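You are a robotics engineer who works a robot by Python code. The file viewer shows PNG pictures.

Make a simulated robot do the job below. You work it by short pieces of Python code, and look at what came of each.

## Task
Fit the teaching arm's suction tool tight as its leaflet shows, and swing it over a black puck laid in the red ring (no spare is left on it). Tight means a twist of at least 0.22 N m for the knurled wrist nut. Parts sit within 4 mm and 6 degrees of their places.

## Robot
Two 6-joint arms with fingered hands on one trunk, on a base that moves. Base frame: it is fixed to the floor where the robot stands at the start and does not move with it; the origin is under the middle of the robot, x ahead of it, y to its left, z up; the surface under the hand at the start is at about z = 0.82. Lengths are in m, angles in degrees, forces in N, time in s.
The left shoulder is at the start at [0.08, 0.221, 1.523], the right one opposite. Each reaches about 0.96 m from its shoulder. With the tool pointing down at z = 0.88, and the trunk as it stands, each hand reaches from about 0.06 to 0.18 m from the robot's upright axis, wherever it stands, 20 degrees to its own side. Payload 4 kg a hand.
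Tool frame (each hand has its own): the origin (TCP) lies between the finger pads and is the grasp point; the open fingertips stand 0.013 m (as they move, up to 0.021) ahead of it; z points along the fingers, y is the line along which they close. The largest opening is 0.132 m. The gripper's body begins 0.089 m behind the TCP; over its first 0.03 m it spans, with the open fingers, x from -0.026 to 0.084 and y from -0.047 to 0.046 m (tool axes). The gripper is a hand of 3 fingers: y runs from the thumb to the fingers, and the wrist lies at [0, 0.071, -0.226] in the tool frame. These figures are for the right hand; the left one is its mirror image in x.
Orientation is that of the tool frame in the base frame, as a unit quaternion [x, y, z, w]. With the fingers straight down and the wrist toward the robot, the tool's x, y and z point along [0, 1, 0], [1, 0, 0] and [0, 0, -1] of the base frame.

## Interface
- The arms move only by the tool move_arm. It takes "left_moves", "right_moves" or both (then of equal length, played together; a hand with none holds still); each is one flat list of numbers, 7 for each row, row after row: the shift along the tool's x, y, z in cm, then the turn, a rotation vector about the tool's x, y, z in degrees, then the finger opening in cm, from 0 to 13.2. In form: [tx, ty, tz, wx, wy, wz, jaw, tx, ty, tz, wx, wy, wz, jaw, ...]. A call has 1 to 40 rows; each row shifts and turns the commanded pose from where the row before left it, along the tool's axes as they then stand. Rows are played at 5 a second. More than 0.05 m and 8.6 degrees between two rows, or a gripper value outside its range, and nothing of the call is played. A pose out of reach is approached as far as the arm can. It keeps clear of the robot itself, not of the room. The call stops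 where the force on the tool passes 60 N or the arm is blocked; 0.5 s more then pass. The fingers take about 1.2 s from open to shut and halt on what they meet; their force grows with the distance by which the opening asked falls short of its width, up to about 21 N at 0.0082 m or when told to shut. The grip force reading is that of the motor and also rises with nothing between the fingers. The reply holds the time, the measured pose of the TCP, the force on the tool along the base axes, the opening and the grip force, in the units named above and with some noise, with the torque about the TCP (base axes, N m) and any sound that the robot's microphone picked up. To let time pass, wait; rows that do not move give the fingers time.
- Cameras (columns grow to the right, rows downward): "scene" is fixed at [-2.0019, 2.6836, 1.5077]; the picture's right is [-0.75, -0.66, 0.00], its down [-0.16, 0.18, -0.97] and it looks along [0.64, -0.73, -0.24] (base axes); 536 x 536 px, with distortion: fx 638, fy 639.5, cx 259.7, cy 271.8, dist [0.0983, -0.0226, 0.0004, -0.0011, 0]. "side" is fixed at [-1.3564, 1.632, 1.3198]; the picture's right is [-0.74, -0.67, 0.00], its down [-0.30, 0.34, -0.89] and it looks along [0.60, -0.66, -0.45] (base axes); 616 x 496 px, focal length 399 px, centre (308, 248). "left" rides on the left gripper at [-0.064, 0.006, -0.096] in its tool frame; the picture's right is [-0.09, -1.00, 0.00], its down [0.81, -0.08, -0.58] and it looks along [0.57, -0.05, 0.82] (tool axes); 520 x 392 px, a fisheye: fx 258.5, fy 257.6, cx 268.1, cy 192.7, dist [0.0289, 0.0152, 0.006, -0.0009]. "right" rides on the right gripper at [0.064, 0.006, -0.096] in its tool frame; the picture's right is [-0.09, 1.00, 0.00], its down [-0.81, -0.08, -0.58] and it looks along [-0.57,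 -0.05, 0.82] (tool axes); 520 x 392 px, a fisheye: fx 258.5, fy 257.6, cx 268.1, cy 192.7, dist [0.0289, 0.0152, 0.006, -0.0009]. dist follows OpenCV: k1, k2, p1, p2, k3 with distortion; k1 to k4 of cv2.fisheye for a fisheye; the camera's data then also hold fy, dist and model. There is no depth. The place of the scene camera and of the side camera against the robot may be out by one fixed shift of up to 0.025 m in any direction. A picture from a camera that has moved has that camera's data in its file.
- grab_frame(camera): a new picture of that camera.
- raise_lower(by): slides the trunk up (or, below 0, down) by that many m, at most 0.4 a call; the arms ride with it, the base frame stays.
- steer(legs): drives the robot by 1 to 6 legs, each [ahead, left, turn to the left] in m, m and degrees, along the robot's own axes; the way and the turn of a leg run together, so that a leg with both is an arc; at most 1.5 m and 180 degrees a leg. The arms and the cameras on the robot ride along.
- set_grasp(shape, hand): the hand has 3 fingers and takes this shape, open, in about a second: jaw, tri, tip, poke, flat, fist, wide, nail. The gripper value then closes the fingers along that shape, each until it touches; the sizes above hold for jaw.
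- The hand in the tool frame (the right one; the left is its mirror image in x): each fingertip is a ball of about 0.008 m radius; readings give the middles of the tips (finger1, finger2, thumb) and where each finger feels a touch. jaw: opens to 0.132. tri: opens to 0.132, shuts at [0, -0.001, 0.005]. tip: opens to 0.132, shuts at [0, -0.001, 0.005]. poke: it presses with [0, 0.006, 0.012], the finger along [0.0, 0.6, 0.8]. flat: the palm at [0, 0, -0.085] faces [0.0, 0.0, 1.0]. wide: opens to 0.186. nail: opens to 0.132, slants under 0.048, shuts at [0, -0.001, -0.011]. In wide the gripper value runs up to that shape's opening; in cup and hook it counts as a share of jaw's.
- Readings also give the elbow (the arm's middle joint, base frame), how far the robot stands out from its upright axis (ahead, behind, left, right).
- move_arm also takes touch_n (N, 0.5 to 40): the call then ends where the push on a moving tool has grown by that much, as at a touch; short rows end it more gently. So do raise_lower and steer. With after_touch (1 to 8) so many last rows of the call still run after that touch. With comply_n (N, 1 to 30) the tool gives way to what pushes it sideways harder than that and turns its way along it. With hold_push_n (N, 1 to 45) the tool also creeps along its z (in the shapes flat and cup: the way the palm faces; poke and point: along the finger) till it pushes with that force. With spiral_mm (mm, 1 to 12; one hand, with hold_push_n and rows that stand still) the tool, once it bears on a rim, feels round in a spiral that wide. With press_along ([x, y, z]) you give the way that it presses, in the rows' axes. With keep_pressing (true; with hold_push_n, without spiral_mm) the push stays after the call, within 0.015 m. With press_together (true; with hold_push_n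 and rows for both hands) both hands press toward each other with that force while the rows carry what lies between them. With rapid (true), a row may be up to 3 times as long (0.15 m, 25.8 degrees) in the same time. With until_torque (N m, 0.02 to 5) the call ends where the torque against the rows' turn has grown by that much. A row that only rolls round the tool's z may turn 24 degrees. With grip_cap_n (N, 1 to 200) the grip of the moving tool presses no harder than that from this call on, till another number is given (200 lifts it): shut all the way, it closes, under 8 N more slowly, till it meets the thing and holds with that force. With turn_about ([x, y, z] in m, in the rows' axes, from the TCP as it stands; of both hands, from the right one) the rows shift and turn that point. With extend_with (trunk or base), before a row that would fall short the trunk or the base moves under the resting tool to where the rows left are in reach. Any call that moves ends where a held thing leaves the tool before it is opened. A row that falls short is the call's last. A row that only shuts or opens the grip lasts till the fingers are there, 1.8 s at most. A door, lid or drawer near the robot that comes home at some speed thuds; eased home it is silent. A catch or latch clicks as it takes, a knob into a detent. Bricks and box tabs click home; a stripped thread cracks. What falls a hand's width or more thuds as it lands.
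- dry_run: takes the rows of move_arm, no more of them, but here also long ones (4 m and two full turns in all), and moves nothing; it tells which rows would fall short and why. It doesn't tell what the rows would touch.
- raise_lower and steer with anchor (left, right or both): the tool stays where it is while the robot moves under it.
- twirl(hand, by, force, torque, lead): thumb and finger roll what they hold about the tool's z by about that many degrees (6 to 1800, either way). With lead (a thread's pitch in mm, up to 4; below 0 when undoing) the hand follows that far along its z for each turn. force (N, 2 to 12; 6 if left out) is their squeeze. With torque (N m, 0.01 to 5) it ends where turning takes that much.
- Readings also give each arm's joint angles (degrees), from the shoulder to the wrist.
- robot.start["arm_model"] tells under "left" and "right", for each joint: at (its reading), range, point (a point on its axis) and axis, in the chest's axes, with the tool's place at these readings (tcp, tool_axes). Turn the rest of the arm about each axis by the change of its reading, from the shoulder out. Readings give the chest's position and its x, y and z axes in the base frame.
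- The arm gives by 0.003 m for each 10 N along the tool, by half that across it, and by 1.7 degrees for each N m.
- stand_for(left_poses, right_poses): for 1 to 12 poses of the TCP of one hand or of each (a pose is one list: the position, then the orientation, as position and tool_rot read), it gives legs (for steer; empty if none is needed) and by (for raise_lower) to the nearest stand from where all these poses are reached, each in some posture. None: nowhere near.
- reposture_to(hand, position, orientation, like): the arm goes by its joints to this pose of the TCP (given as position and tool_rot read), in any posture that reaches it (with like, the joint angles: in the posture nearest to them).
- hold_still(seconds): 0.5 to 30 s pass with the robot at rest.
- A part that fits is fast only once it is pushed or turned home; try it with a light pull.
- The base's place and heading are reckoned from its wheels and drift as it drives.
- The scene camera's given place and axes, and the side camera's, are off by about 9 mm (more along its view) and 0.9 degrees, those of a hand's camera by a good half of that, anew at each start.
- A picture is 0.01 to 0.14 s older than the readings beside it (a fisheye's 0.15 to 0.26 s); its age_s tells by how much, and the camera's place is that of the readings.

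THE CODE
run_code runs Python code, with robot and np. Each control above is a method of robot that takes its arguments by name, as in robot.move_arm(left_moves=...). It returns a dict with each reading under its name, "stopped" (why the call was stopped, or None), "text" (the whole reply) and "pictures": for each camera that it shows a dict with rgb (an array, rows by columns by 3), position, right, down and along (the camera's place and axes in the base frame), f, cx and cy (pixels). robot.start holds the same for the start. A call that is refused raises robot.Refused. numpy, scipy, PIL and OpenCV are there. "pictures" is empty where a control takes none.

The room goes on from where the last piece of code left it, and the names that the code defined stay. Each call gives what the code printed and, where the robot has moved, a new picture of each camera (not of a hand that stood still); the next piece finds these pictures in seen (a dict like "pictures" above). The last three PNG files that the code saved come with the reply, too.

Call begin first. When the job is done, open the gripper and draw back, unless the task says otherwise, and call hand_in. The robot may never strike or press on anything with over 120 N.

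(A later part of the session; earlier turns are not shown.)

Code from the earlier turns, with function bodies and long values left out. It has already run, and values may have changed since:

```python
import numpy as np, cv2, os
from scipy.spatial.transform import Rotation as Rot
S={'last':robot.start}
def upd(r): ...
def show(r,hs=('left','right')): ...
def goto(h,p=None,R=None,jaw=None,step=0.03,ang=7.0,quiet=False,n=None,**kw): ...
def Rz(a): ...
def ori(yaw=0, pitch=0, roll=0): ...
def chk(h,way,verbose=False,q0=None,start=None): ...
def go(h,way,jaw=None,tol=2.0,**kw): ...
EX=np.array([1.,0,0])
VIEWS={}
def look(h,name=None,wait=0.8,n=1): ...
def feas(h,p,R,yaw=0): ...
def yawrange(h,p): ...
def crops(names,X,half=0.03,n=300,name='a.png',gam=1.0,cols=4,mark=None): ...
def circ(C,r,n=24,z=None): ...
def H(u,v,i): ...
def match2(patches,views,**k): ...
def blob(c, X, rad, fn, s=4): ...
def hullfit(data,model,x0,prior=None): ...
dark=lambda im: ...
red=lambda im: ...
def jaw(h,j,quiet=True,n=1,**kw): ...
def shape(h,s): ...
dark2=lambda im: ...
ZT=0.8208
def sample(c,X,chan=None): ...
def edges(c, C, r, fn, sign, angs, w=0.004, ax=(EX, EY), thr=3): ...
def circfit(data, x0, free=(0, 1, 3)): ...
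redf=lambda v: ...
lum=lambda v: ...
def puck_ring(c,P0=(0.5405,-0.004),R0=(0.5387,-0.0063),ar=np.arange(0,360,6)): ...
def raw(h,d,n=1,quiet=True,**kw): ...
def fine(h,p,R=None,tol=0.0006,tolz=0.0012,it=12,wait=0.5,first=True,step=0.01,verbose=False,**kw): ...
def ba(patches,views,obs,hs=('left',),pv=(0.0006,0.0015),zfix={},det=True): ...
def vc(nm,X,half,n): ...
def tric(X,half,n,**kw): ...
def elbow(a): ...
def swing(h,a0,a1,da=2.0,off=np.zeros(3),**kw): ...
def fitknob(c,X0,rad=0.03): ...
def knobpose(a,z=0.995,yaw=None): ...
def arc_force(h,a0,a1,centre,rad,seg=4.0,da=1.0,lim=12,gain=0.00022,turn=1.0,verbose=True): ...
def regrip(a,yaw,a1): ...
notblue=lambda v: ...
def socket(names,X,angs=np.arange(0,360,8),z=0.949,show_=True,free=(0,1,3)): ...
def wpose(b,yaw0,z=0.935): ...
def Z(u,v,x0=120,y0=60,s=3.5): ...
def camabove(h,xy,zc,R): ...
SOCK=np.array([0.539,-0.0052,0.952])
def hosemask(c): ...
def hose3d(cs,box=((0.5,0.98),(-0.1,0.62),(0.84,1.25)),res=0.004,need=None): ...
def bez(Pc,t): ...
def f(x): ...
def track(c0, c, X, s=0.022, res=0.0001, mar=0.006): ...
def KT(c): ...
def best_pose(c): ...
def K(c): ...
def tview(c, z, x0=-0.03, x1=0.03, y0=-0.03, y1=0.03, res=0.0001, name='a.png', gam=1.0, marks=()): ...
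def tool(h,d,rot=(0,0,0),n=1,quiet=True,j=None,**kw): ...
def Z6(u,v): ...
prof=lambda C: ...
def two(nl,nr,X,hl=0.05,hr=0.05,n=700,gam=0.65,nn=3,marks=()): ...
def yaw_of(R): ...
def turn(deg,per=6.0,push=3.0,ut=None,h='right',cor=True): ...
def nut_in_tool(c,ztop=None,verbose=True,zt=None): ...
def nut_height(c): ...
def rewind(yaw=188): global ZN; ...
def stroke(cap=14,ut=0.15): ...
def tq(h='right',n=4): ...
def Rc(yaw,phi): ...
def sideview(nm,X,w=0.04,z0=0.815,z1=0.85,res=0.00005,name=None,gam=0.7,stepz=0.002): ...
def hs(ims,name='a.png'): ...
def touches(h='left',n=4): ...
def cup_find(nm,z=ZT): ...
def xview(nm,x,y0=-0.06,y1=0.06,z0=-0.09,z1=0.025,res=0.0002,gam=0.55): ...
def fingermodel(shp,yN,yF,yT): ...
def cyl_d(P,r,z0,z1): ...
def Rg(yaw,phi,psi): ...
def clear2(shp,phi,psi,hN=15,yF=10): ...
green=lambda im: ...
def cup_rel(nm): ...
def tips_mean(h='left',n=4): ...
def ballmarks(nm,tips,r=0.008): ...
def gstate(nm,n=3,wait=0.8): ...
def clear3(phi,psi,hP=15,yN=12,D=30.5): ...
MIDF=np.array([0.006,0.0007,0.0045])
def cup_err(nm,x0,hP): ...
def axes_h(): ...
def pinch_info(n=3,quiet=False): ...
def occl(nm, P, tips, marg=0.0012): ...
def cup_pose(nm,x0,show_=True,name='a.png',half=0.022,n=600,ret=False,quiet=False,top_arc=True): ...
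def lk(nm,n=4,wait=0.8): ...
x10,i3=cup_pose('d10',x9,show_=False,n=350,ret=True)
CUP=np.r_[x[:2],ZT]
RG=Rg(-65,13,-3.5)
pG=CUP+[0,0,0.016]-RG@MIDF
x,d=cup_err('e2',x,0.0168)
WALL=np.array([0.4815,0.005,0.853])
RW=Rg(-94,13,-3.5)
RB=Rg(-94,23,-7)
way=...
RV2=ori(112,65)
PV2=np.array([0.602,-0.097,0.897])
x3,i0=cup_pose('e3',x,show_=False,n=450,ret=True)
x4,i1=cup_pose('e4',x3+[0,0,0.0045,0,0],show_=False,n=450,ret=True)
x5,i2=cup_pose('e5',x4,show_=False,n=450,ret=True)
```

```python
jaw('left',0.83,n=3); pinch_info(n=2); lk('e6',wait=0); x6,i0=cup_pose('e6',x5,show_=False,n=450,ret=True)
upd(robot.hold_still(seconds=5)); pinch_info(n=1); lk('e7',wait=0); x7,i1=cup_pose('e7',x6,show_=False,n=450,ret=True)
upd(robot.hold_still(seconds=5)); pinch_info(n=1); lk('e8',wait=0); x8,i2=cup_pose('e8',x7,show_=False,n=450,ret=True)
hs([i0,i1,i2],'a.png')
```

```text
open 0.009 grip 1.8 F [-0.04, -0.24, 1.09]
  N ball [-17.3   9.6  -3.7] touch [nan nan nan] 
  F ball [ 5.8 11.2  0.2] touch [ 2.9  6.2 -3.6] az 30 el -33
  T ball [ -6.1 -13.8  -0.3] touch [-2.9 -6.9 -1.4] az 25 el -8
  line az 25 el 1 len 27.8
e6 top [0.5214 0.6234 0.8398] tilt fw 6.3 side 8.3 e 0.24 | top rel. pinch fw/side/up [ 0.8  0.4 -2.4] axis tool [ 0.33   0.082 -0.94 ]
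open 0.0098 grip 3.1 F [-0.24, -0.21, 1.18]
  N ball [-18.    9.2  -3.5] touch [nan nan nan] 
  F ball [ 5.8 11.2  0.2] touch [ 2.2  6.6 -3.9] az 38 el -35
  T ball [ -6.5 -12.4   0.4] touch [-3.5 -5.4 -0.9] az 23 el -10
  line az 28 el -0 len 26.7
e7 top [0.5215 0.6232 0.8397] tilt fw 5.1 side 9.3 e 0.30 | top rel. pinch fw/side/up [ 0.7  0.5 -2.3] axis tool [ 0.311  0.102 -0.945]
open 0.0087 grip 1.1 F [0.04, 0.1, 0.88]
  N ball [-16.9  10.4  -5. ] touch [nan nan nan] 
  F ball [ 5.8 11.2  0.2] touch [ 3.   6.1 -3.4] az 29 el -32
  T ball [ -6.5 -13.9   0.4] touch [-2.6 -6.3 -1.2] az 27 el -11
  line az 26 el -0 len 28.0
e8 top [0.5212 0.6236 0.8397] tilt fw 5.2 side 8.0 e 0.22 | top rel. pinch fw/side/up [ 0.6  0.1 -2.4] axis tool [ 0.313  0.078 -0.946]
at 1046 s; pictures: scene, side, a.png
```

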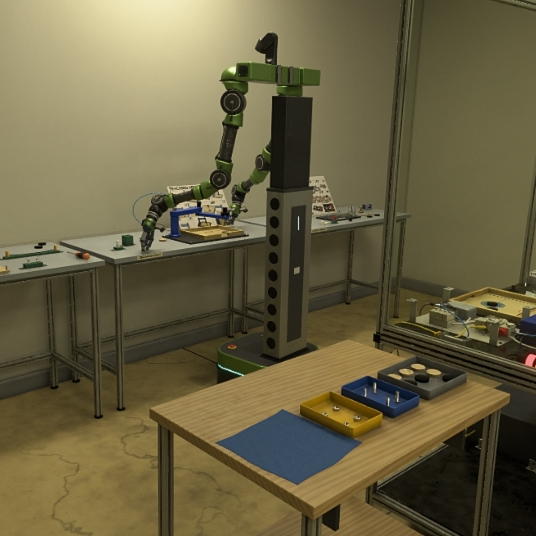

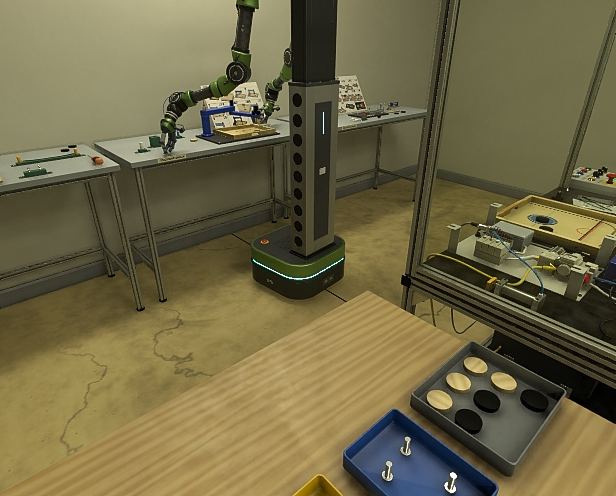

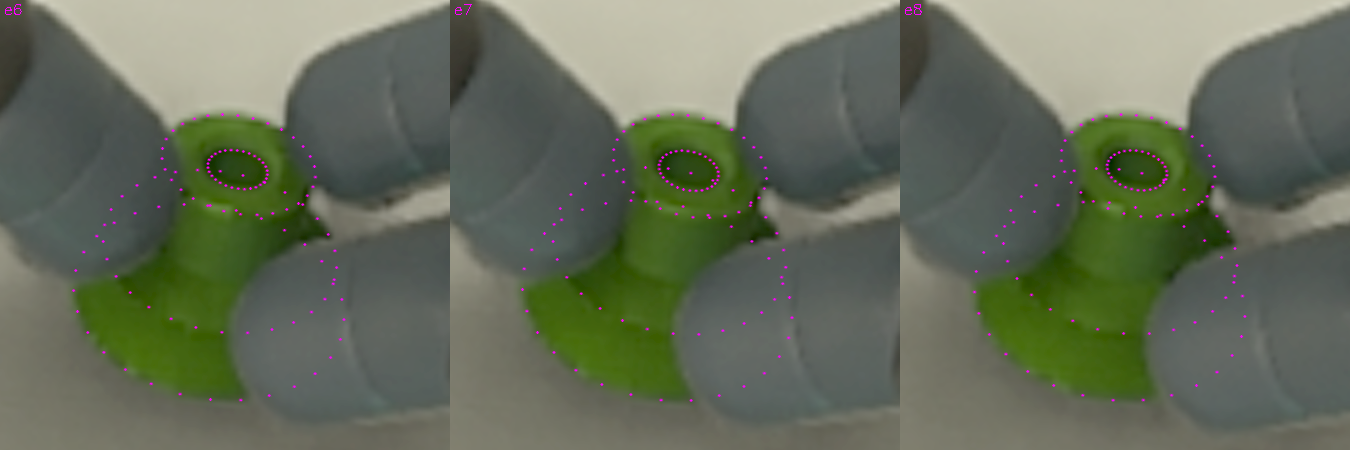

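```python
jaw('left',1.3,n=3); jaw('left',2.0,n=2); jaw('left',3.0,n=2)
lk('e9'); x=cup_pose('e9',[*CUP[:2],ZT-0.001,0,0],name='a.png'); CUP=np.r_[x[:2],ZT]
raw('left',[0,0,0.10],n=5)
ims=[]
for o in(7,9,11):
    jaw('left',o,n=4); lk('t%d'%o,n=3); print(o,S['last']['left_fingertips']); ims.append(xview('t%d'%o,0.0,-0.10,0.0,-0.1,0.035,res=0.00022))
hs(ims,'b.png')
```

```text
e9 top [0.52   0.6248 0.8383] tilt fw -1.0 side -0.3 e 0.20 | top rel. pinch fw/side/up [-0.3 -1.4 -3.7] axis tool [ 0.208 -0.069 -0.976]
7 [[-0.0116, 0.0428, 0.0059], [0.0116, 0.0428, 0.004], [0.0001, -0.0438, 0.0039]]
9 [[-0.0118, 0.0531, 0.0058], [0.0119, 0.0522, 0.0053], [-0.0003, -0.0538, 0.0042]]
11 [[-0.0119, 0.0617, 0.0053], [0.012, 0.0628, 0.0057], [0.0008, -0.0641, 0.0038]]
at 1058 s; pictures: scene, left, side, a.png, b.png
```

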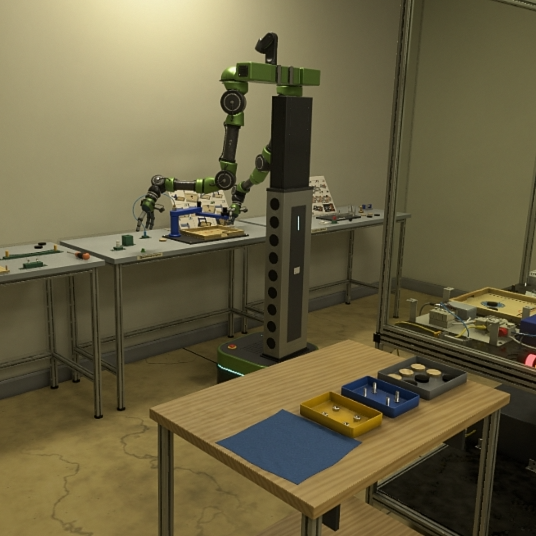

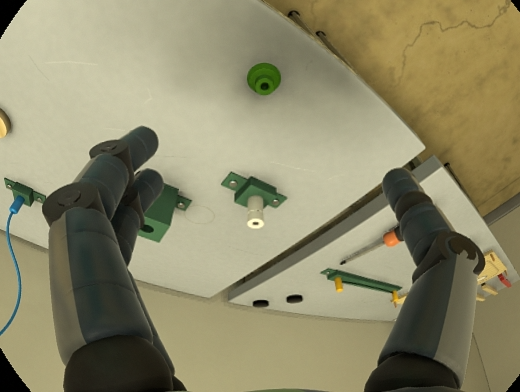

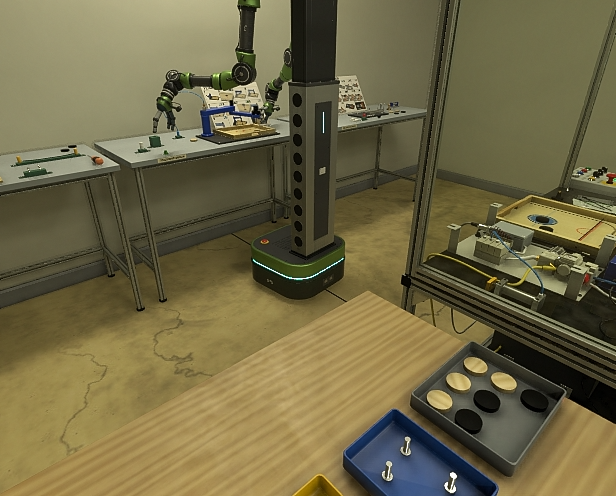

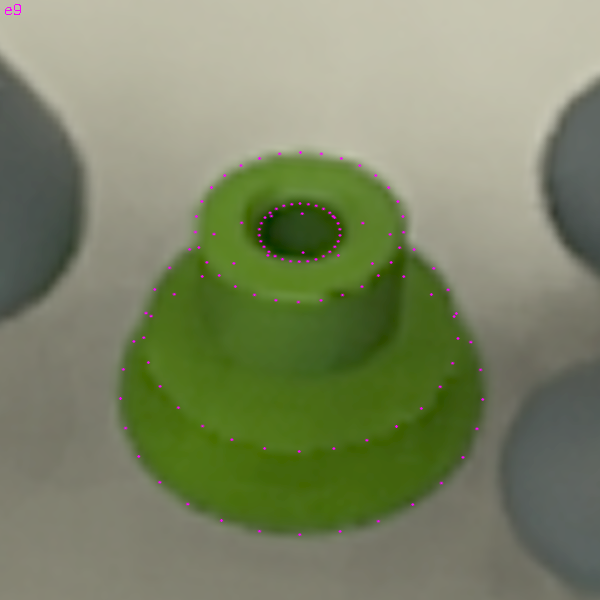

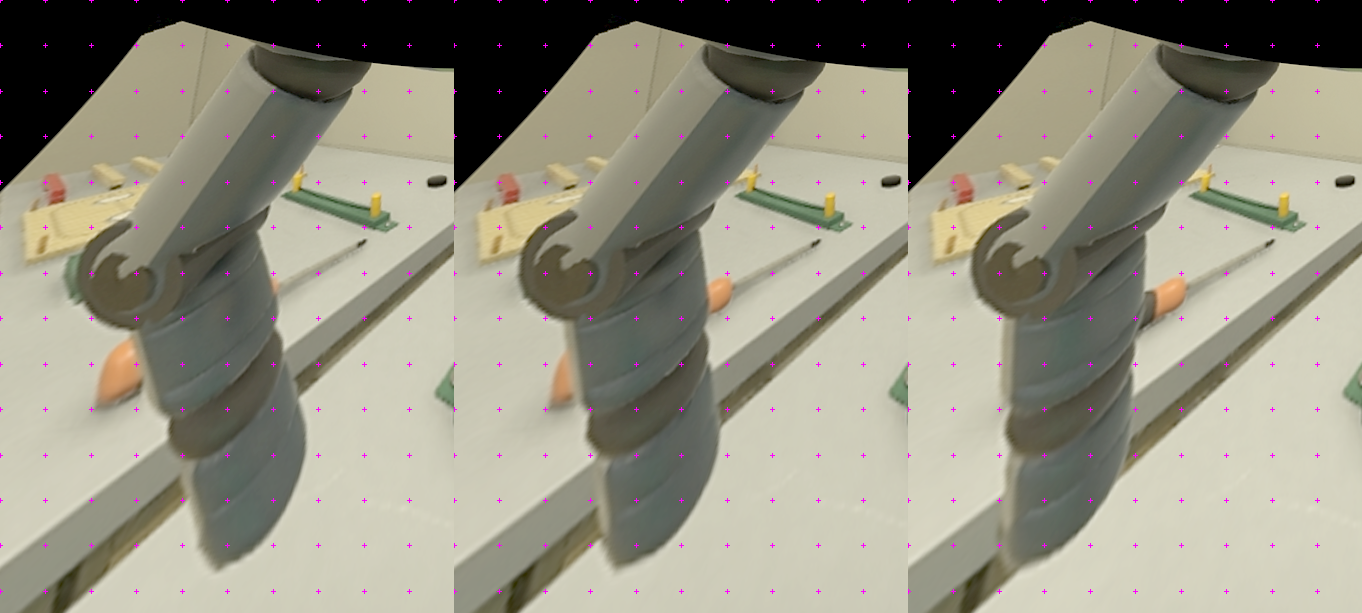

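```python
TH=np.array([0,-0.064,0.004])
def Rpush(yaw=90,inc=4,rho=62,al=-2.5):
    d=Rz(yaw)@np.array([np.cos(np.radians(inc)),0,-np.sin(np.radians(inc))]); rgt=Rz(yaw)@np.array([0,-1.,0]); upv=np.cross(rgt,d)
    pp=np.cos(np.radians(rho))*rgt+np.sin(np.radians(rho))*upv; a=np.radians(al)
    z=np.cos(a)*d-np.sin(a)*pp; y=np.sin(a)*d+np.cos(a)*pp; return np.c_[np.cross(y,z),y,z]
for yaw,rho in((90,62),(85,62),(80,65),(95,62),(90,70)):
    RP=Rpush(yaw,5,rho); tip=np.array([SOCK[0],SOCK[1]+0.004,0.8565]); p=tip-RP@TH
    way=[(p+[0.035,-0.06,0.03],RP),(p+[0.035,0,0.02],RP),(p+[0.035,0,0],RP),(p,RP),(p+[0,0,0.01],RP)]
    print(yaw,rho,p.round(4)); 
    for w in chk('right',way): print('   ',w)
    for nm,t in dict(fa=(12,63,5),fb=(-12,63,5),capA=(-11,-71,-51),capB=(11,-71,-51),palmA=(-28,-46,-89),palmB=(-28,-46,-138),cam=(84,6,-89),wrist=(0,71,-226)).items(): print('  ',nm,(p+RP@np.array(t)/1000).round(3),end='')
    print()
```

```text
90 62 [ 0.5715 -0.0021  0.9132]
    ([18.5, 33.9, 0.0, 12.1, 38.0, -86.4, -110.0], 3.1)
    ([11.2, 32.5, 0.0, 12.1, 42.9, -82.2, -107.0], 1.0)
    ([11.1, 31.5, 0.0, 12.1, 42.7, -79.1, -106.7], 9.9)
    ([12.1, 34.2, 0.0, 2.0, 43.4, -76.7, -113.4], 3.8)
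    ([12.2, 34.6, 0.0, 2.0, 43.4, -78.3, -113.6], 5.2)
   fa [0.591 0.005 0.974]   fb [0.612 0.004 0.963]   capA [ 0.547 -0.056  0.848]   capB [ 0.527 -0.055  0.858]   palmA [ 0.573 -0.094  0.864]   palmB [ 0.572 -0.143  0.866]   cam [ 0.498 -0.087  0.962]   wrist [ 0.6   -0.225  0.987]
85 62 [ 0.5712 -0.0047  0.9132]
    ([19.8, 24.6, 0.0, 29.4, 40.3, -91.2, -102.9], 0)
    ([12.2, 22.0, 0.0, 31.6, 44.7, -86.8, -98.7], 0)
    ([12.2, 30.3, 0.0, 12.1, 45.6, -78.1, -106.3], 3.4)
    ([13.4, 33.0, 0.0, 2.0, 46.4, -75.9, -113.3], 6.6)
    ([13.5, 33.4, 0.0, 2.0, 46.4, -77.5, -113.5], 11.5)
   fa [0.591 0.001 0.974]   fb [ 0.612 -0.002  0.963]   capA [ 0.542 -0.056  0.848]   capB [ 0.523 -0.054  0.858]   palmA [ 0.565 -0.096  0.864]   palmB [ 0.559 -0.145  0.866]   cam [ 0.491 -0.083  0.962]   wrist [ 0.58  -0.23   0.987]
80 65 [ 0.5678 -0.0067  0.9147]
    ([21.2, 17.0, 0.0, 42.4, 42.8, -91.5, -99.4], 0)
    ([13.2, 14.7, 0.0, 43.9, 46.8, -86.0, -95.1], 0)
    ([13.2, 19.2, 0.0, 32.3, 47.4, -81.3, -100.3], 0)
    ([14.4, 10.7, 0.0, 45.3, 46.4, -85.1, -97.7], 0)
    ([14.4, 9.1, 0.0, 49.7, 46.2, -87.0, -95.7], 0)
   fa [ 0.585 -0.002  0.977]   fb [ 0.606 -0.006  0.966]   capA [ 0.538 -0.056  0.848]   capB [ 0.518 -0.052  0.857]   palmA [ 0.556 -0.098  0.865]   palmB [ 0.547 -0.146  0.868]   cam [ 0.479 -0.078  0.96 ]   wrist [ 0.554 -0.231  0.99 ]
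95 62 [0.5716 0.0005 0.9132]
    ([17.1, 34.9, 0.0, 12.1, 35.4, -87.2, -110.9], 8.0)
    ([10.0, 33.6, 0.0, 12.1, 40.1, -83.2, -107.7], 7.4)
    ([9.9, 32.6, 0.0, 12.1, 39.9, -80.1, -107.4], 16.4)
    ([10.8, 30.5, 0.0, 12.1, 39.9, -82.0, -110.4], 10.2)
    ([10.8, 34.0, 0.0, 5.7, 40.3, -80.8, -112.7], 0)
   fa [0.59  0.01  0.974]   fb [0.611 0.011 0.963]   capA [ 0.552 -0.055  0.848]   capB [ 0.532 -0.056  0.858]   palmA [ 0.581 -0.091  0.864]   palmB [ 0.584 -0.139  0.866]   cam [ 0.506 -0.091  0.962]   wrist [ 0.62  -0.219  0.987]
90 70 [ 0.5634 -0.0018  0.9168]
    ([19.1, 23.2, 0.0, 33.3, 39.3, -90.8, -110.3], 0)
    ([11.5, 20.9, 0.0, 34.9, 43.4, -86.1, -106.0], 0)
    ([11.5, 30.9, 0.0, 12.1, 44.7, -76.6, -114.9], 1.0)
    ([12.6, 33.5, 0.0, 2.0, 45.8, -74.3, -121.9], 9.1)
    ([12.6, 34.0, 0.0, 2.0, 45.8, -75.9, -122.0], 13.9)
   fa [0.574 0.006 0.98 ]   fb [0.596 0.005 0.972]   capA [ 0.549 -0.056  0.849]   capB [ 0.528 -0.055  0.856]   palmA [ 0.573 -0.093  0.868]   palmB [ 0.572 -0.142  0.87 ]   cam [ 0.485 -0.088  0.955]   wrist [ 0.584 -0.225  0.994]
at 1058 s; pictures: none, as the robot has not moved
```

```python
RP=Rpush(86,5,62); tip=np.array([SOCK[0],SOCK[1]+0.004,0.8565]); pP=tip-RP@TH
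for dz in(0.02,0.03,0.045):
    D=np.array([0,0,dz]); print('dz',dz)
    way=[(pP+[0.035,-0.06,0.03]+D,RP),(pP+[0.035,0,0]+D,RP),(pP+D,RP),(pP+[0,0,0.01]+D,RP)]
    for w in chk('right',way): print('   R',w)
    for yw in(-94,-105):
        RW=Rg(yw,13,-3.5); RB=Rg(yw,25,-7.5)
        way=[(np.array([0.49,0.50,0.89])+D,Rg(-80,13,-3.5)),(np.array([0.47,0.30,0.895])+D,RW),(np.array([0.47,0.1,0.895])+D,RW),(WALL+[0,0,0.016]-RW@MIDF+D,RW),(WALL+[0,0,0.016]-RB@MIDF+D,RB),(np.r_[SOCK[:2],0.890]-RB@MIDF+D,RB)]
        for w in chk('left',way)[2:]: print('   L',yw,w)
```

```text
dz 0.02
   R ([19.6, 20.7, 0.0, 40.1, 40.2, -96.9, -98.9], 0)
   R ([12.0, 23.3, 0.0, 29.3, 44.3, -86.6, -99.8], 0)
   R ([13.1, 13.9, 0.0, 44.4, 43.7, -91.2, -96.5], 0)
   R ([13.1, 12.3, 0.0, 48.8, 43.7, -93.3, -94.6], 0)
   L -94 ([-52.4, -2.8, 0.0, 88.0, -38.5, -109.8, -42.7], 0)
   L -94 ([-59.5, 11.2, 0.0, 67.3, -34.1, -108.5, -32.5], 0)
   L -94 ([-65.5, 10.4, 0.0, 64.3, -41.6, -107.9, -22.0], 0)
   L -94 ([-59.2, 15.6, 0.0, 60.8, -44.9, -105.0, -27.9], 0)
   L -105 ([-53.1, -5.6, 0.0, 90.9, -41.7, -103.2, -51.0], 0)
   L -105 ([-60.2, 8.0, 0.0, 71.5, -38.6, -103.3, -41.6], 0)
   L -105 ([-66.1, 5.8, 0.0, 70.2, -46.4, -101.8, -30.4], 0)
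   L -105 ([-59.3, 10.7, 0.0, 67.6, -49.0, -98.5, -36.6], 0)
dz 0.03
   R ([19.6, 19.1, 0.0, 44.8, 40.5, -99.1, -97.0], 0)
   R ([12.0, 20.5, 0.0, 36.3, 44.2, -89.6, -96.9], 0)
   R ([13.1, 12.3, 0.0, 48.8, 43.7, -93.3, -94.6], 0)
   R ([13.1, 11.0, 0.0, 52.7, 43.9, -95.1, -92.8], 0)
   L -94 ([-52.4, -3.1, 0.0, 90.0, -38.8, -111.1, -43.8], 0)
   L -94 ([-59.5, 10.7, 0.0, 69.7, -34.5, -110.1, -33.7], 0)
   L -94 ([-65.5, 9.7, 0.0, 67.0, -42.1, -109.4, -23.4], 0)
   L -94 ([-59.2, 15.0, 0.0, 63.5, -45.3, -106.4, -29.4], 0)
   L -105 ([-53.1, -5.9, 0.0, 92.9, -41.9, -104.4, -52.1], 0)
   L -105 ([-60.2, 7.5, 0.0, 73.8, -38.8, -104.7, -42.8], 0)
   L -105 ([-66.1, 5.2, 0.0, 72.7, -46.7, -103.1, -31.8], 0)
   L -105 ([-59.3, 10.2, 0.0, 70.0, -49.3, -99.7, -38.1], 0)
dz 0.045
   R ([19.6, 17.1, 0.0, 50.7, 40.9, -102.1, -94.4], 0)
   R ([12.0, 17.6, 0.0, 44.1, 44.3, -93.0, -93.5], 0)
   R ([13.1, 10.3, 0.0, 54.5, 43.9, -96.0, -91.9], 0)
   R ([13.1, 9.2, 0.0, 57.9, 44.1, -97.6, -90.3], 0)
   L -94 ([-52.4, -3.4, 0.0, 92.8, -39.5, -113.1, -45.6], 0)
   L -94 ([-59.5, 10.0, 0.0, 73.2, -35.1, -112.4, -35.4], 0)
   L -94 ([-65.5, 8.9, 0.0, 70.7, -42.8, -111.5, -25.5], 0)
   L -94 ([-59.2, 14.2, 0.0, 67.2, -45.9, -108.4, -31.6], 0)
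   L -105 ([-53.1, -6.2, 0.0, 95.7, -42.4, -106.3, -53.9], 0)
   L -105 ([-60.2, 6.9, 0.0, 77.2, -39.3, -106.9, -44.6], 0)
   L -105 ([-66.1, 4.5, 0.0, 76.2, -47.2, -105.0, -33.9], 0)
   L -105 ([-59.3, 9.5, 0.0, 73.5, -49.7, -101.5, -40.2], 0)
at 1058 s; pictures: none, as the robot has not moved
```

```python
r=upd(robot.raise_lower(by=-0.025,anchor='right')); show(r); print(r['chest position'])
jaw('left',1.15,n=4)
YW=-100; RW=Rg(YW,13,-3.5); RB=Rg(YW,25,-7.5); FW=Rz(YW+90)@EX
BARB=np.array([0.5417,-0.0038,0.884])
way=[(np.array([0.49,0.50,0.90]),Rg(-80,13,-3.5)),(np.array([0.47,0.30,0.90]),RW),(np.array([0.47,0.1,0.90]),RW),(BARB-0.06*FW+[0,0,-0.004]-RB@MIDF,RB)]
go('left',way,step=0.025)
lk('h0'); look('right','h0r',n=3,wait=0)
a=crops(['h0'],BARB+[0,0,0.01],0.07,650,None,gam=0.7,mark=[BARB]); b=crops(['h0r'],BARB+[-0.02,0,0.04],0.09,650,None,gam=0.7,mark=[BARB]); hs([a,b],'a.png')
```

```text
t=1059.3 stopped=None
 left p=[0.5153, 0.6237, 0.921] q=[0.97, 0.212, 0.103, -0.056] F=[-0.2, -0.3, -0.6] T=[0.02, -0.01, 0.0] open=0.1104 grip=0.1 J=[36.1, -0.3, 0.0, 90.9, -42.3, -72.8, -90.2]
 right p=[0.6036, -0.0958, 0.8932] q=[-0.161, 0.829, 0.526, -0.101] F=[0.0, 0.1, -0.5] T=[0.04, 0.0, 0.01] open=0.0085 grip=0.1 J=[14.4, 22.0, 0.0, 47.0, 19.9, -84.2, -130.8]
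[0.1205, 0.0803, 1.546]
t=1070.5 stopped=None
 left p=[0.4747, 0.0102, 0.8792] q=[0.969, -0.099, 0.221, -0.046] F=[-0.3, -0.6, -1.0] T=[0.03, -0.01, -0.01] open=0.0111 grip=0.0 J=[-66.1, 6.0, 0.0, 72.8, -45.1, -107.4, -28.7]
 extra: {"left joints allow a turn about the tool's z of": [140.0, -210.0]}
at 1071 s; pictures: scene, left, side, a.png
```

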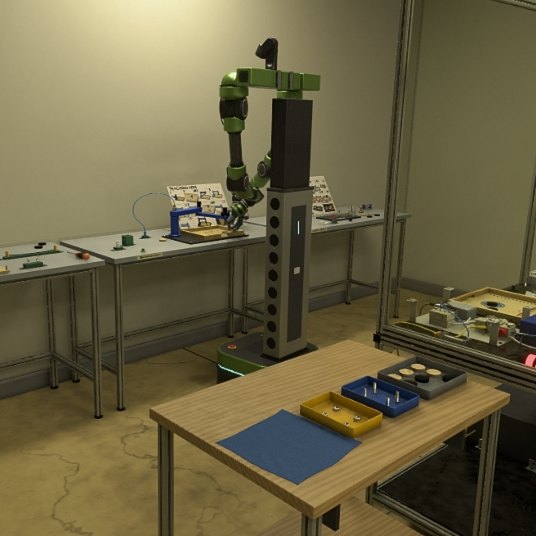

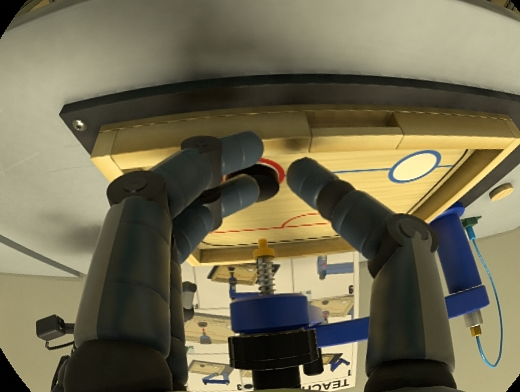

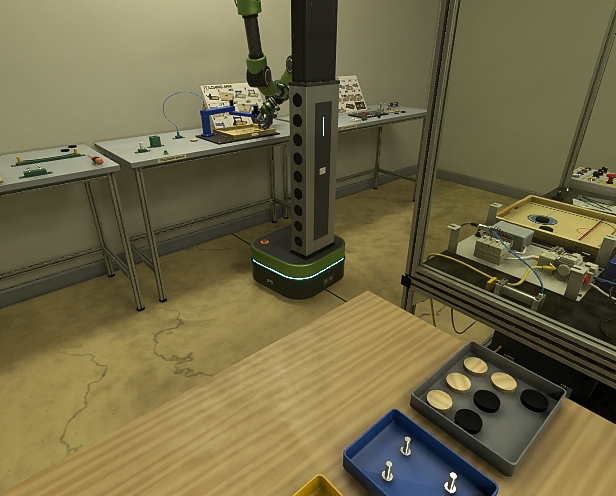

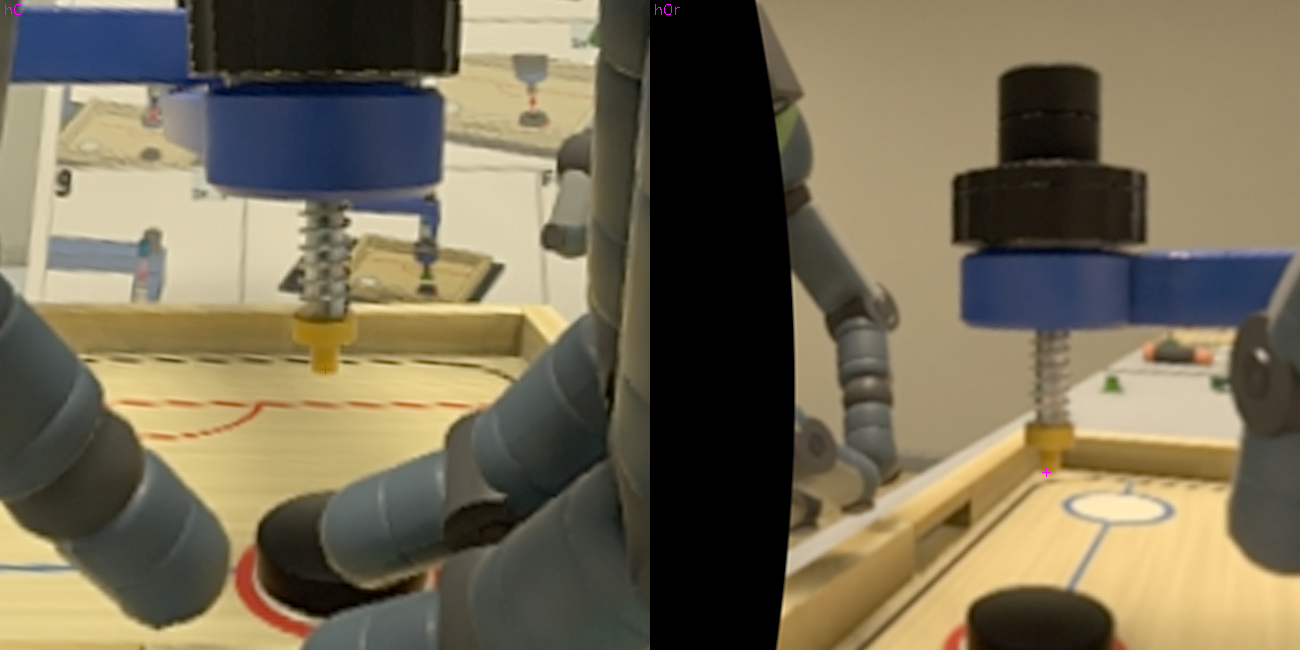

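```python
pT=BARB+[0,0,-0.004]-RB@MIDF
r=goto('left',pT-0.012*FW,RB,step=0.006,touch_n=2.0,quiet=True)
lk('h1'); print(best_pose(VIEWS['h1'])[0]-pT)
d=pT-best_pose(VIEWS['h1'])[0]
r=raw('left',d,n=12,touch_n=2.0,quiet=False)
lk('h2'); look('right','h2r',n=4,wait=0); print(best_pose(VIEWS['h2'])[0]-pT,S['last'].get('left_touch'),S['last']['left_mean force'])
a=crops(['h2'],BARB+[0,0,0.015],0.05,650,None,gam=0.7,mark=[BARB]); b=crops(['h2r'],BARB+[-0.01,0,0.05],0.08,650,None,gam=0.6,mark=[BARB]); hs([a,b],'a.png')
```

```text
[-0.012  -0.0004  0.0018]
t=1077.3 stopped=None
 left p=[0.5355, -0.0009, 0.8804] q=[0.969, -0.099, 0.221, -0.046] F=[-0.5, -0.3, -0.4] T=[0.0, 0.01, -0.03] open=0.0111 grip=0.0 J=[-59.6, 12.4, 0.0, 64.4, -47.2, -101.4, -31.8]
 extra: {"left joints allow a turn about the tool's z of": [130.0, -210.0]}
[ 0.0004  0.0009 -0.0016] None [-0.05, -0.05, -0.3]
at 1078 s; pictures: scene, left, side, a.png
```

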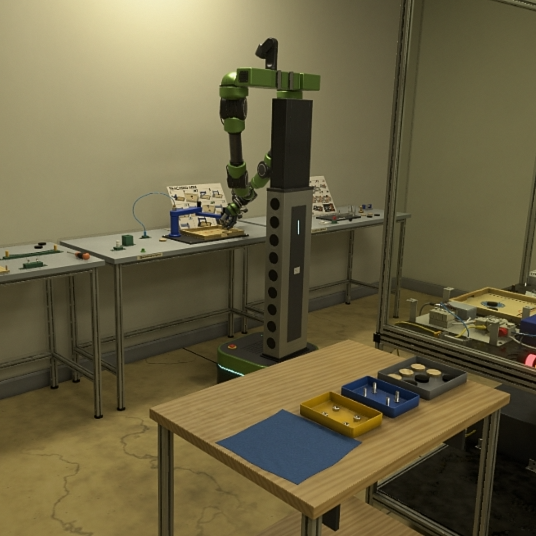

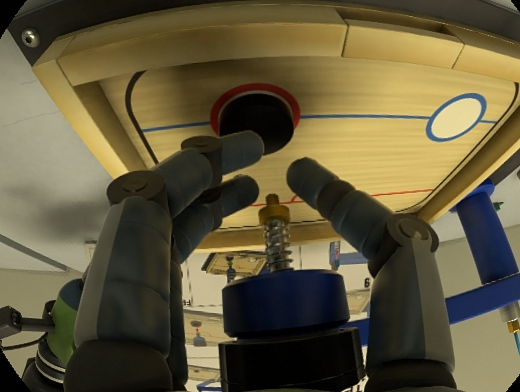

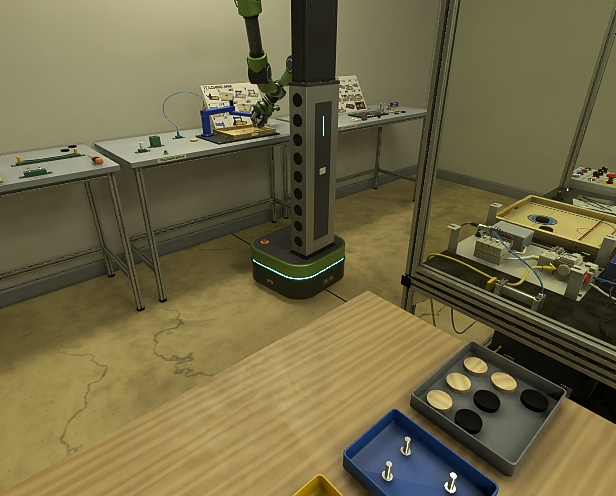

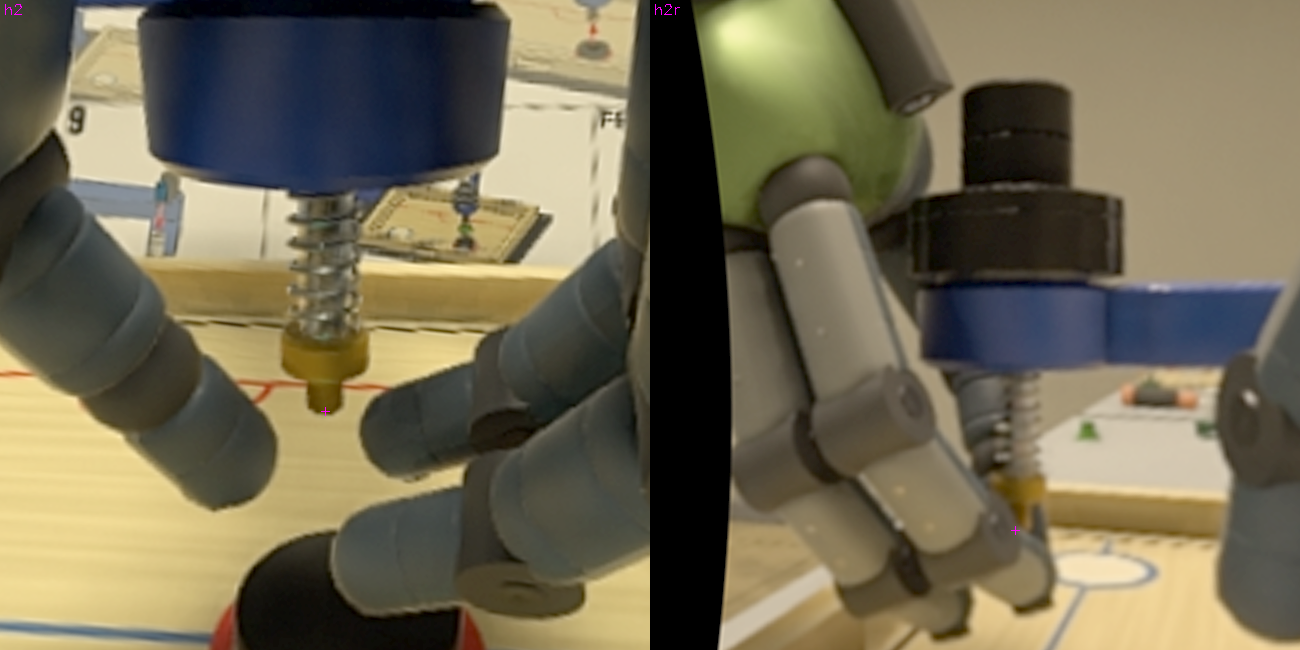

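```python
r=raw('left',[0,-0.0008,0.0105],n=10,touch_n=2.0,quiet=False)
lk('h3'); look('right','h3r',n=4,wait=0); print(best_pose(VIEWS['h3'])[0]-pT,S['last'].get('left_touch'),S['last']['left_mean force'])
a=crops(['h3'],BARB+[0,0,0.015],0.05,500,None,gam=0.7,mark=[BARB]); b=crops(['h3r'],BARB+[-0.01,0,0.05],0.08,500,None,gam=0.6,mark=[BARB]); hs([a,b],'a.png')
raw('left',[0,0,-0.006],n=3)
RP=Rpush(88,5,62); tipP=np.array([BARB[0],BARB[1]+0.004,0.8565]); pP=tipP-RP@TH
pV3=pP+[0.04,-0.085,0.022]
go('right',(PV2+[0.005,-0.02,0.04],RV2),quiet=True)
go('right',(pV3,RP),jaw=11)
look('right','h4r',n=4); print(K('h4r')['position'],S['last']['right_fingertips'])
crops(['h4r'],BARB+[0,0,0.0],0.05,600,'b.png',gam=0.6,mark=[BARB]);
```

```text
t=1080.5 stopped=None
 left p=[0.5353, -0.0015, 0.8893] q=[0.969, -0.099, 0.221, -0.046] F=[1.1, 0.4, 0.1] T=[0.0, 0.01, -0.01] open=0.0111 grip=0.1 J=[-59.7, 12.0, 0.0, 66.7, -47.5, -102.7, -33.2]
 extra: {"left joints allow a turn about the tool's z of": [130.0, -220.0]}
[0.0006 0.0001 0.0082] None [-0.38, 0.02, -0.12]
t=1085.8 stopped=None
 right p=[0.6129, -0.0871, 0.934] q=[0.191, 0.699, 0.672, -0.151] F=[0.3, -0.2, -0.5] T=[-0.03, 0.0, 0.0] open=0.1088 grip=0.1 J=[21.4, 26.5, 0.0, 30.4, 37.2, -95.8, -104.4]
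 extra: {"right joints allow a turn about the tool's z of": [0.0, -80.0]}
[ 0.5487 -0.178   0.9715] [[0.0122, 0.0636, 0.0052], [-0.0119, 0.0627, 0.0055], [0.0001, -0.0643, 0.0049]]
at 1087 s; pictures: scene, right, left, side, a.png, b.png
```

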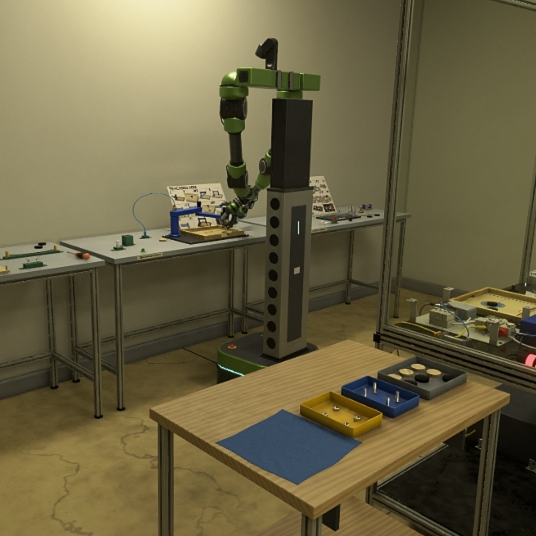

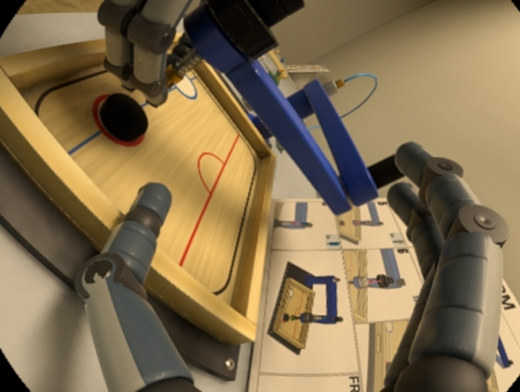

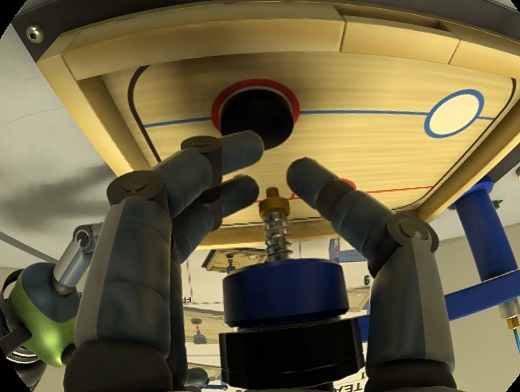

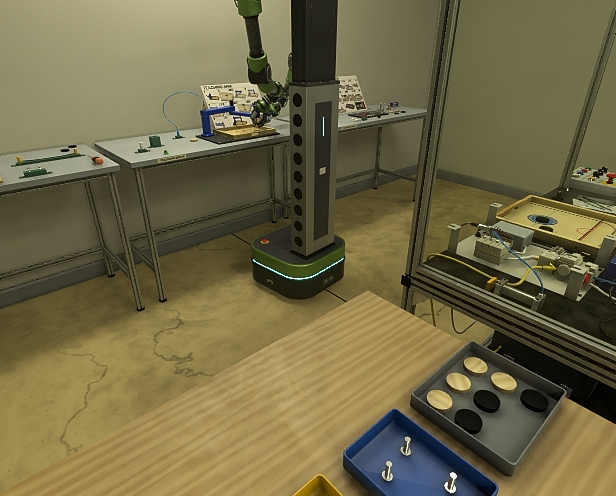

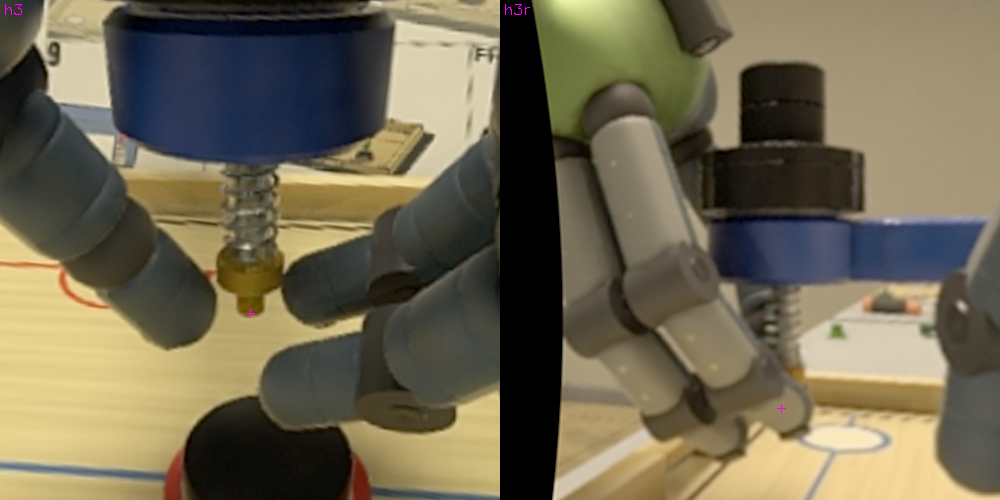

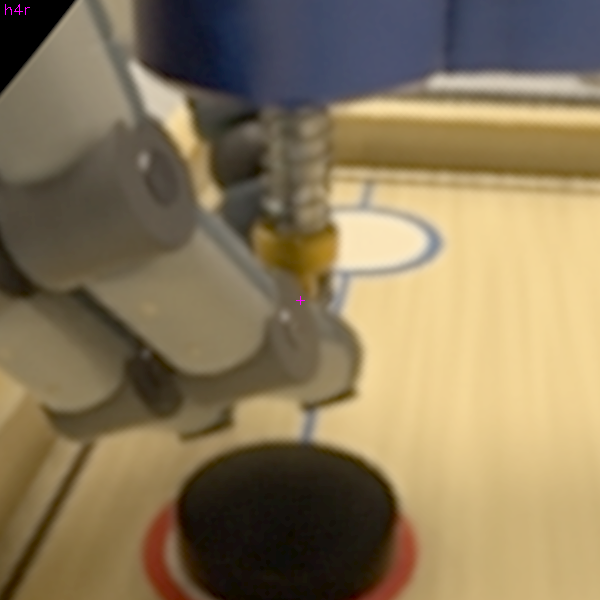

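```python
def rpos(): 
    c=look('right',None,n=1,wait=0.6); return best_pose(c)
r=goto('right',pP+[0.04,0,0.022],RP,step=0.012,touch_n=3,quiet=True)
p,R=rpos(); print('tip',(p+R@TH-tipP).round(4))
r=raw('right',pP+[0.036,0,0.005]-p,n=8,touch_n=2,quiet=False)
look('right','h5r',n=4); p,R=best_pose(VIEWS['h5r']); print('tip',(p+R@TH-tipP).round(4),np.degrees(Rot.from_matrix(R@RP.T).as_rotvec()).round(1),S['last'].get('right_touch'),S['last']['right_mean force'])
lk('h5',wait=0)
a=crops(['h5'],BARB+[0.01,-0.02,-0.02],0.06,650,None,gam=0.7,mark=[BARB,p+R@TH]); b=crops(['h5r'],BARB+[0.01,0,-0.02],0.06,650,None,gam=0.6,mark=[BARB,p+R@TH]); hs([a,b],'a.png')
```

```text
tip [0.0412 0.     0.0209]
t=1093.2 stopped=None
 right p=[0.6068, -0.0033, 0.9175] q=[0.198, 0.697, 0.673, -0.146] F=[-0.2, 0.3, -0.2] T=[-0.02, 0.0, -0.04] open=0.1088 grip=0.1 J=[11.5, 20.2, 0.0, 37.5, 43.5, -90.7, -96.9]
 extra: {"right joints allow a turn about the tool's z of": [10.0, -80.0]}
tip [ 0.0356 -0.0003  0.0044] [-0.1  0.2 -0.4] None [0.28, 0.01, -0.07]
at 1094 s; pictures: scene, right, side, a.png
```

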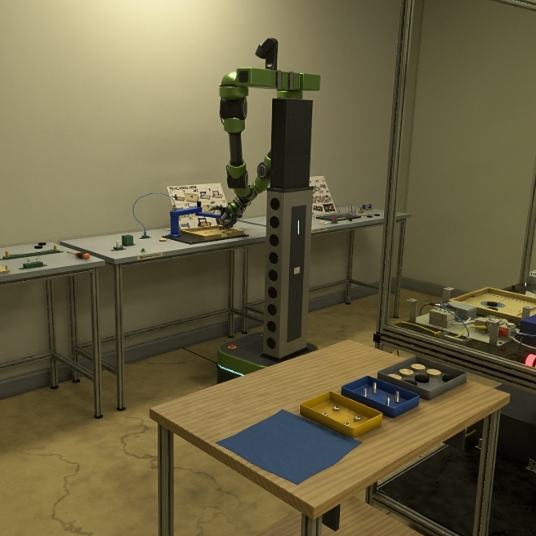

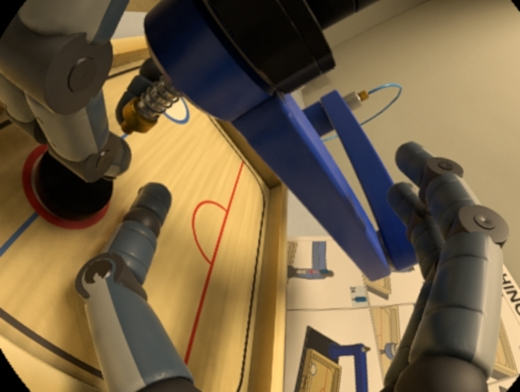

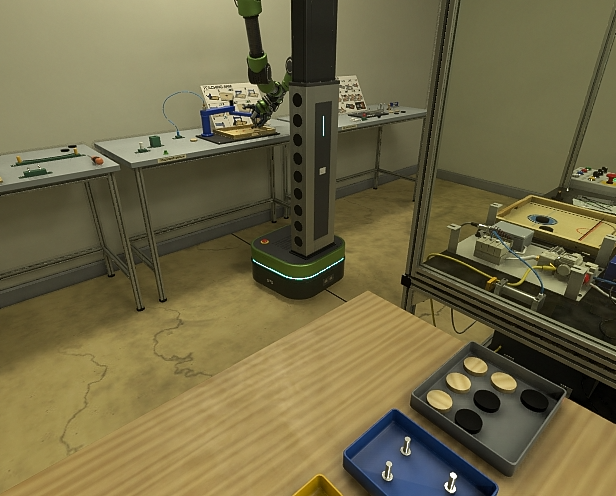

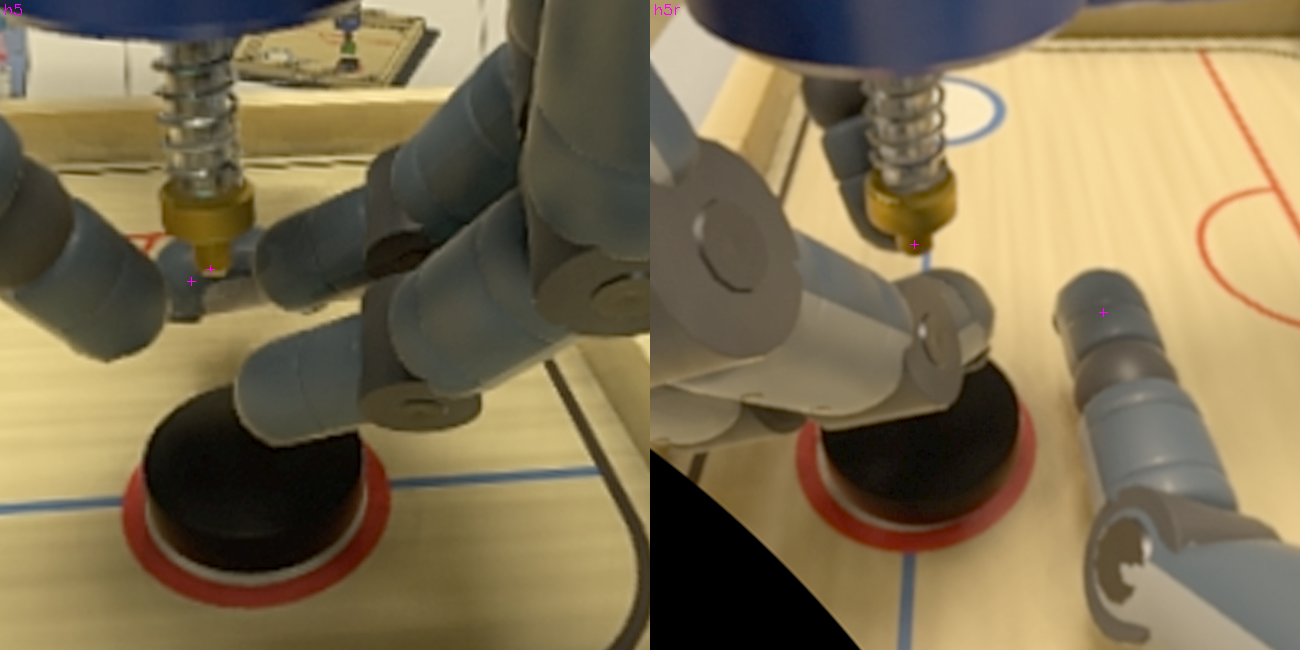

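```python
raw('left',[0,0,0.003],n=2)
r=raw('right',[-0.032,0,0],n=12,touch_n=2,quiet=False)
look('right','h6r',n=3); p,R=best_pose(VIEWS['h6r']); print('tip',(p+R@TH-tipP).round(4),S['last'].get('right_touch'),S['last'].get('left_touch'))
lk('h6',wait=0)
if not r['stopped']:
    r=raw('right',[0,0,-0.007],n=20,touch_n=1.2,quiet=False)
    look('right','h7r',n=3); p,R=best_pose(VIEWS['h7r']); print('tip',(p+R@TH-tipP).round(4),S['last'].get('right_touch'),S['last']['right_mean force'])
    lk('h7',wait=0)
crops(['h6','h7'],BARB+[0.0,-0.01,-0.025],0.045,650,gam=0.7,mark=[BARB]);
```

```text
t=1097.6 stopped=None
 right p=[0.5752, -0.0017, 0.9172] q=[0.198, 0.697, 0.673, -0.147] F=[-0.4, 0.3, 0.1] T=[0.02, 0.02, 0.02] open=0.1088 grip=0.1 J=[12.3, 13.1, 0.0, 48.1, 43.1, -93.7, -95.1]
 extra: {"right joints allow a turn about the tool's z of": [30.0, -80.0]}
tip [0.0034 0.     0.0036] None None
t=1102.6 stopped=stopped in row 19 (right hand): the force on the tool changed by as much as was asked; the commanded pose now lies on the row's line, as far along as the tool got
 right p=[0.5756, -0.0037, 0.9127] q=[0.198, 0.697, 0.673, -0.147] F=[0.3, 0.3, 1.4] T=[0.06, 0.05, 0.02] open=0.1104 grip=0.0 J=[12.4, 14.0, 0.0, 45.9, 43.0, -92.9, -96.0]
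 extra: {'right_touch': [None, None, [-0.0052, -0.0719, 0.0039]], "right joints allow a turn about the tool's z of": [20.0, -80.0], 'stopped in row 19 (right hand)': "the force on the tool changed by as much as was asked; the commanded pose now lies on the row's line, as far along as the tool got"}
tip [ 0.0047 -0.0009 -0.0005] [None, None, [-0.0042, -0.0723, 0.0045]] [0.38, -0.05, 1.69]
at 1103 s; pictures: scene, right, left, side, a.png
```

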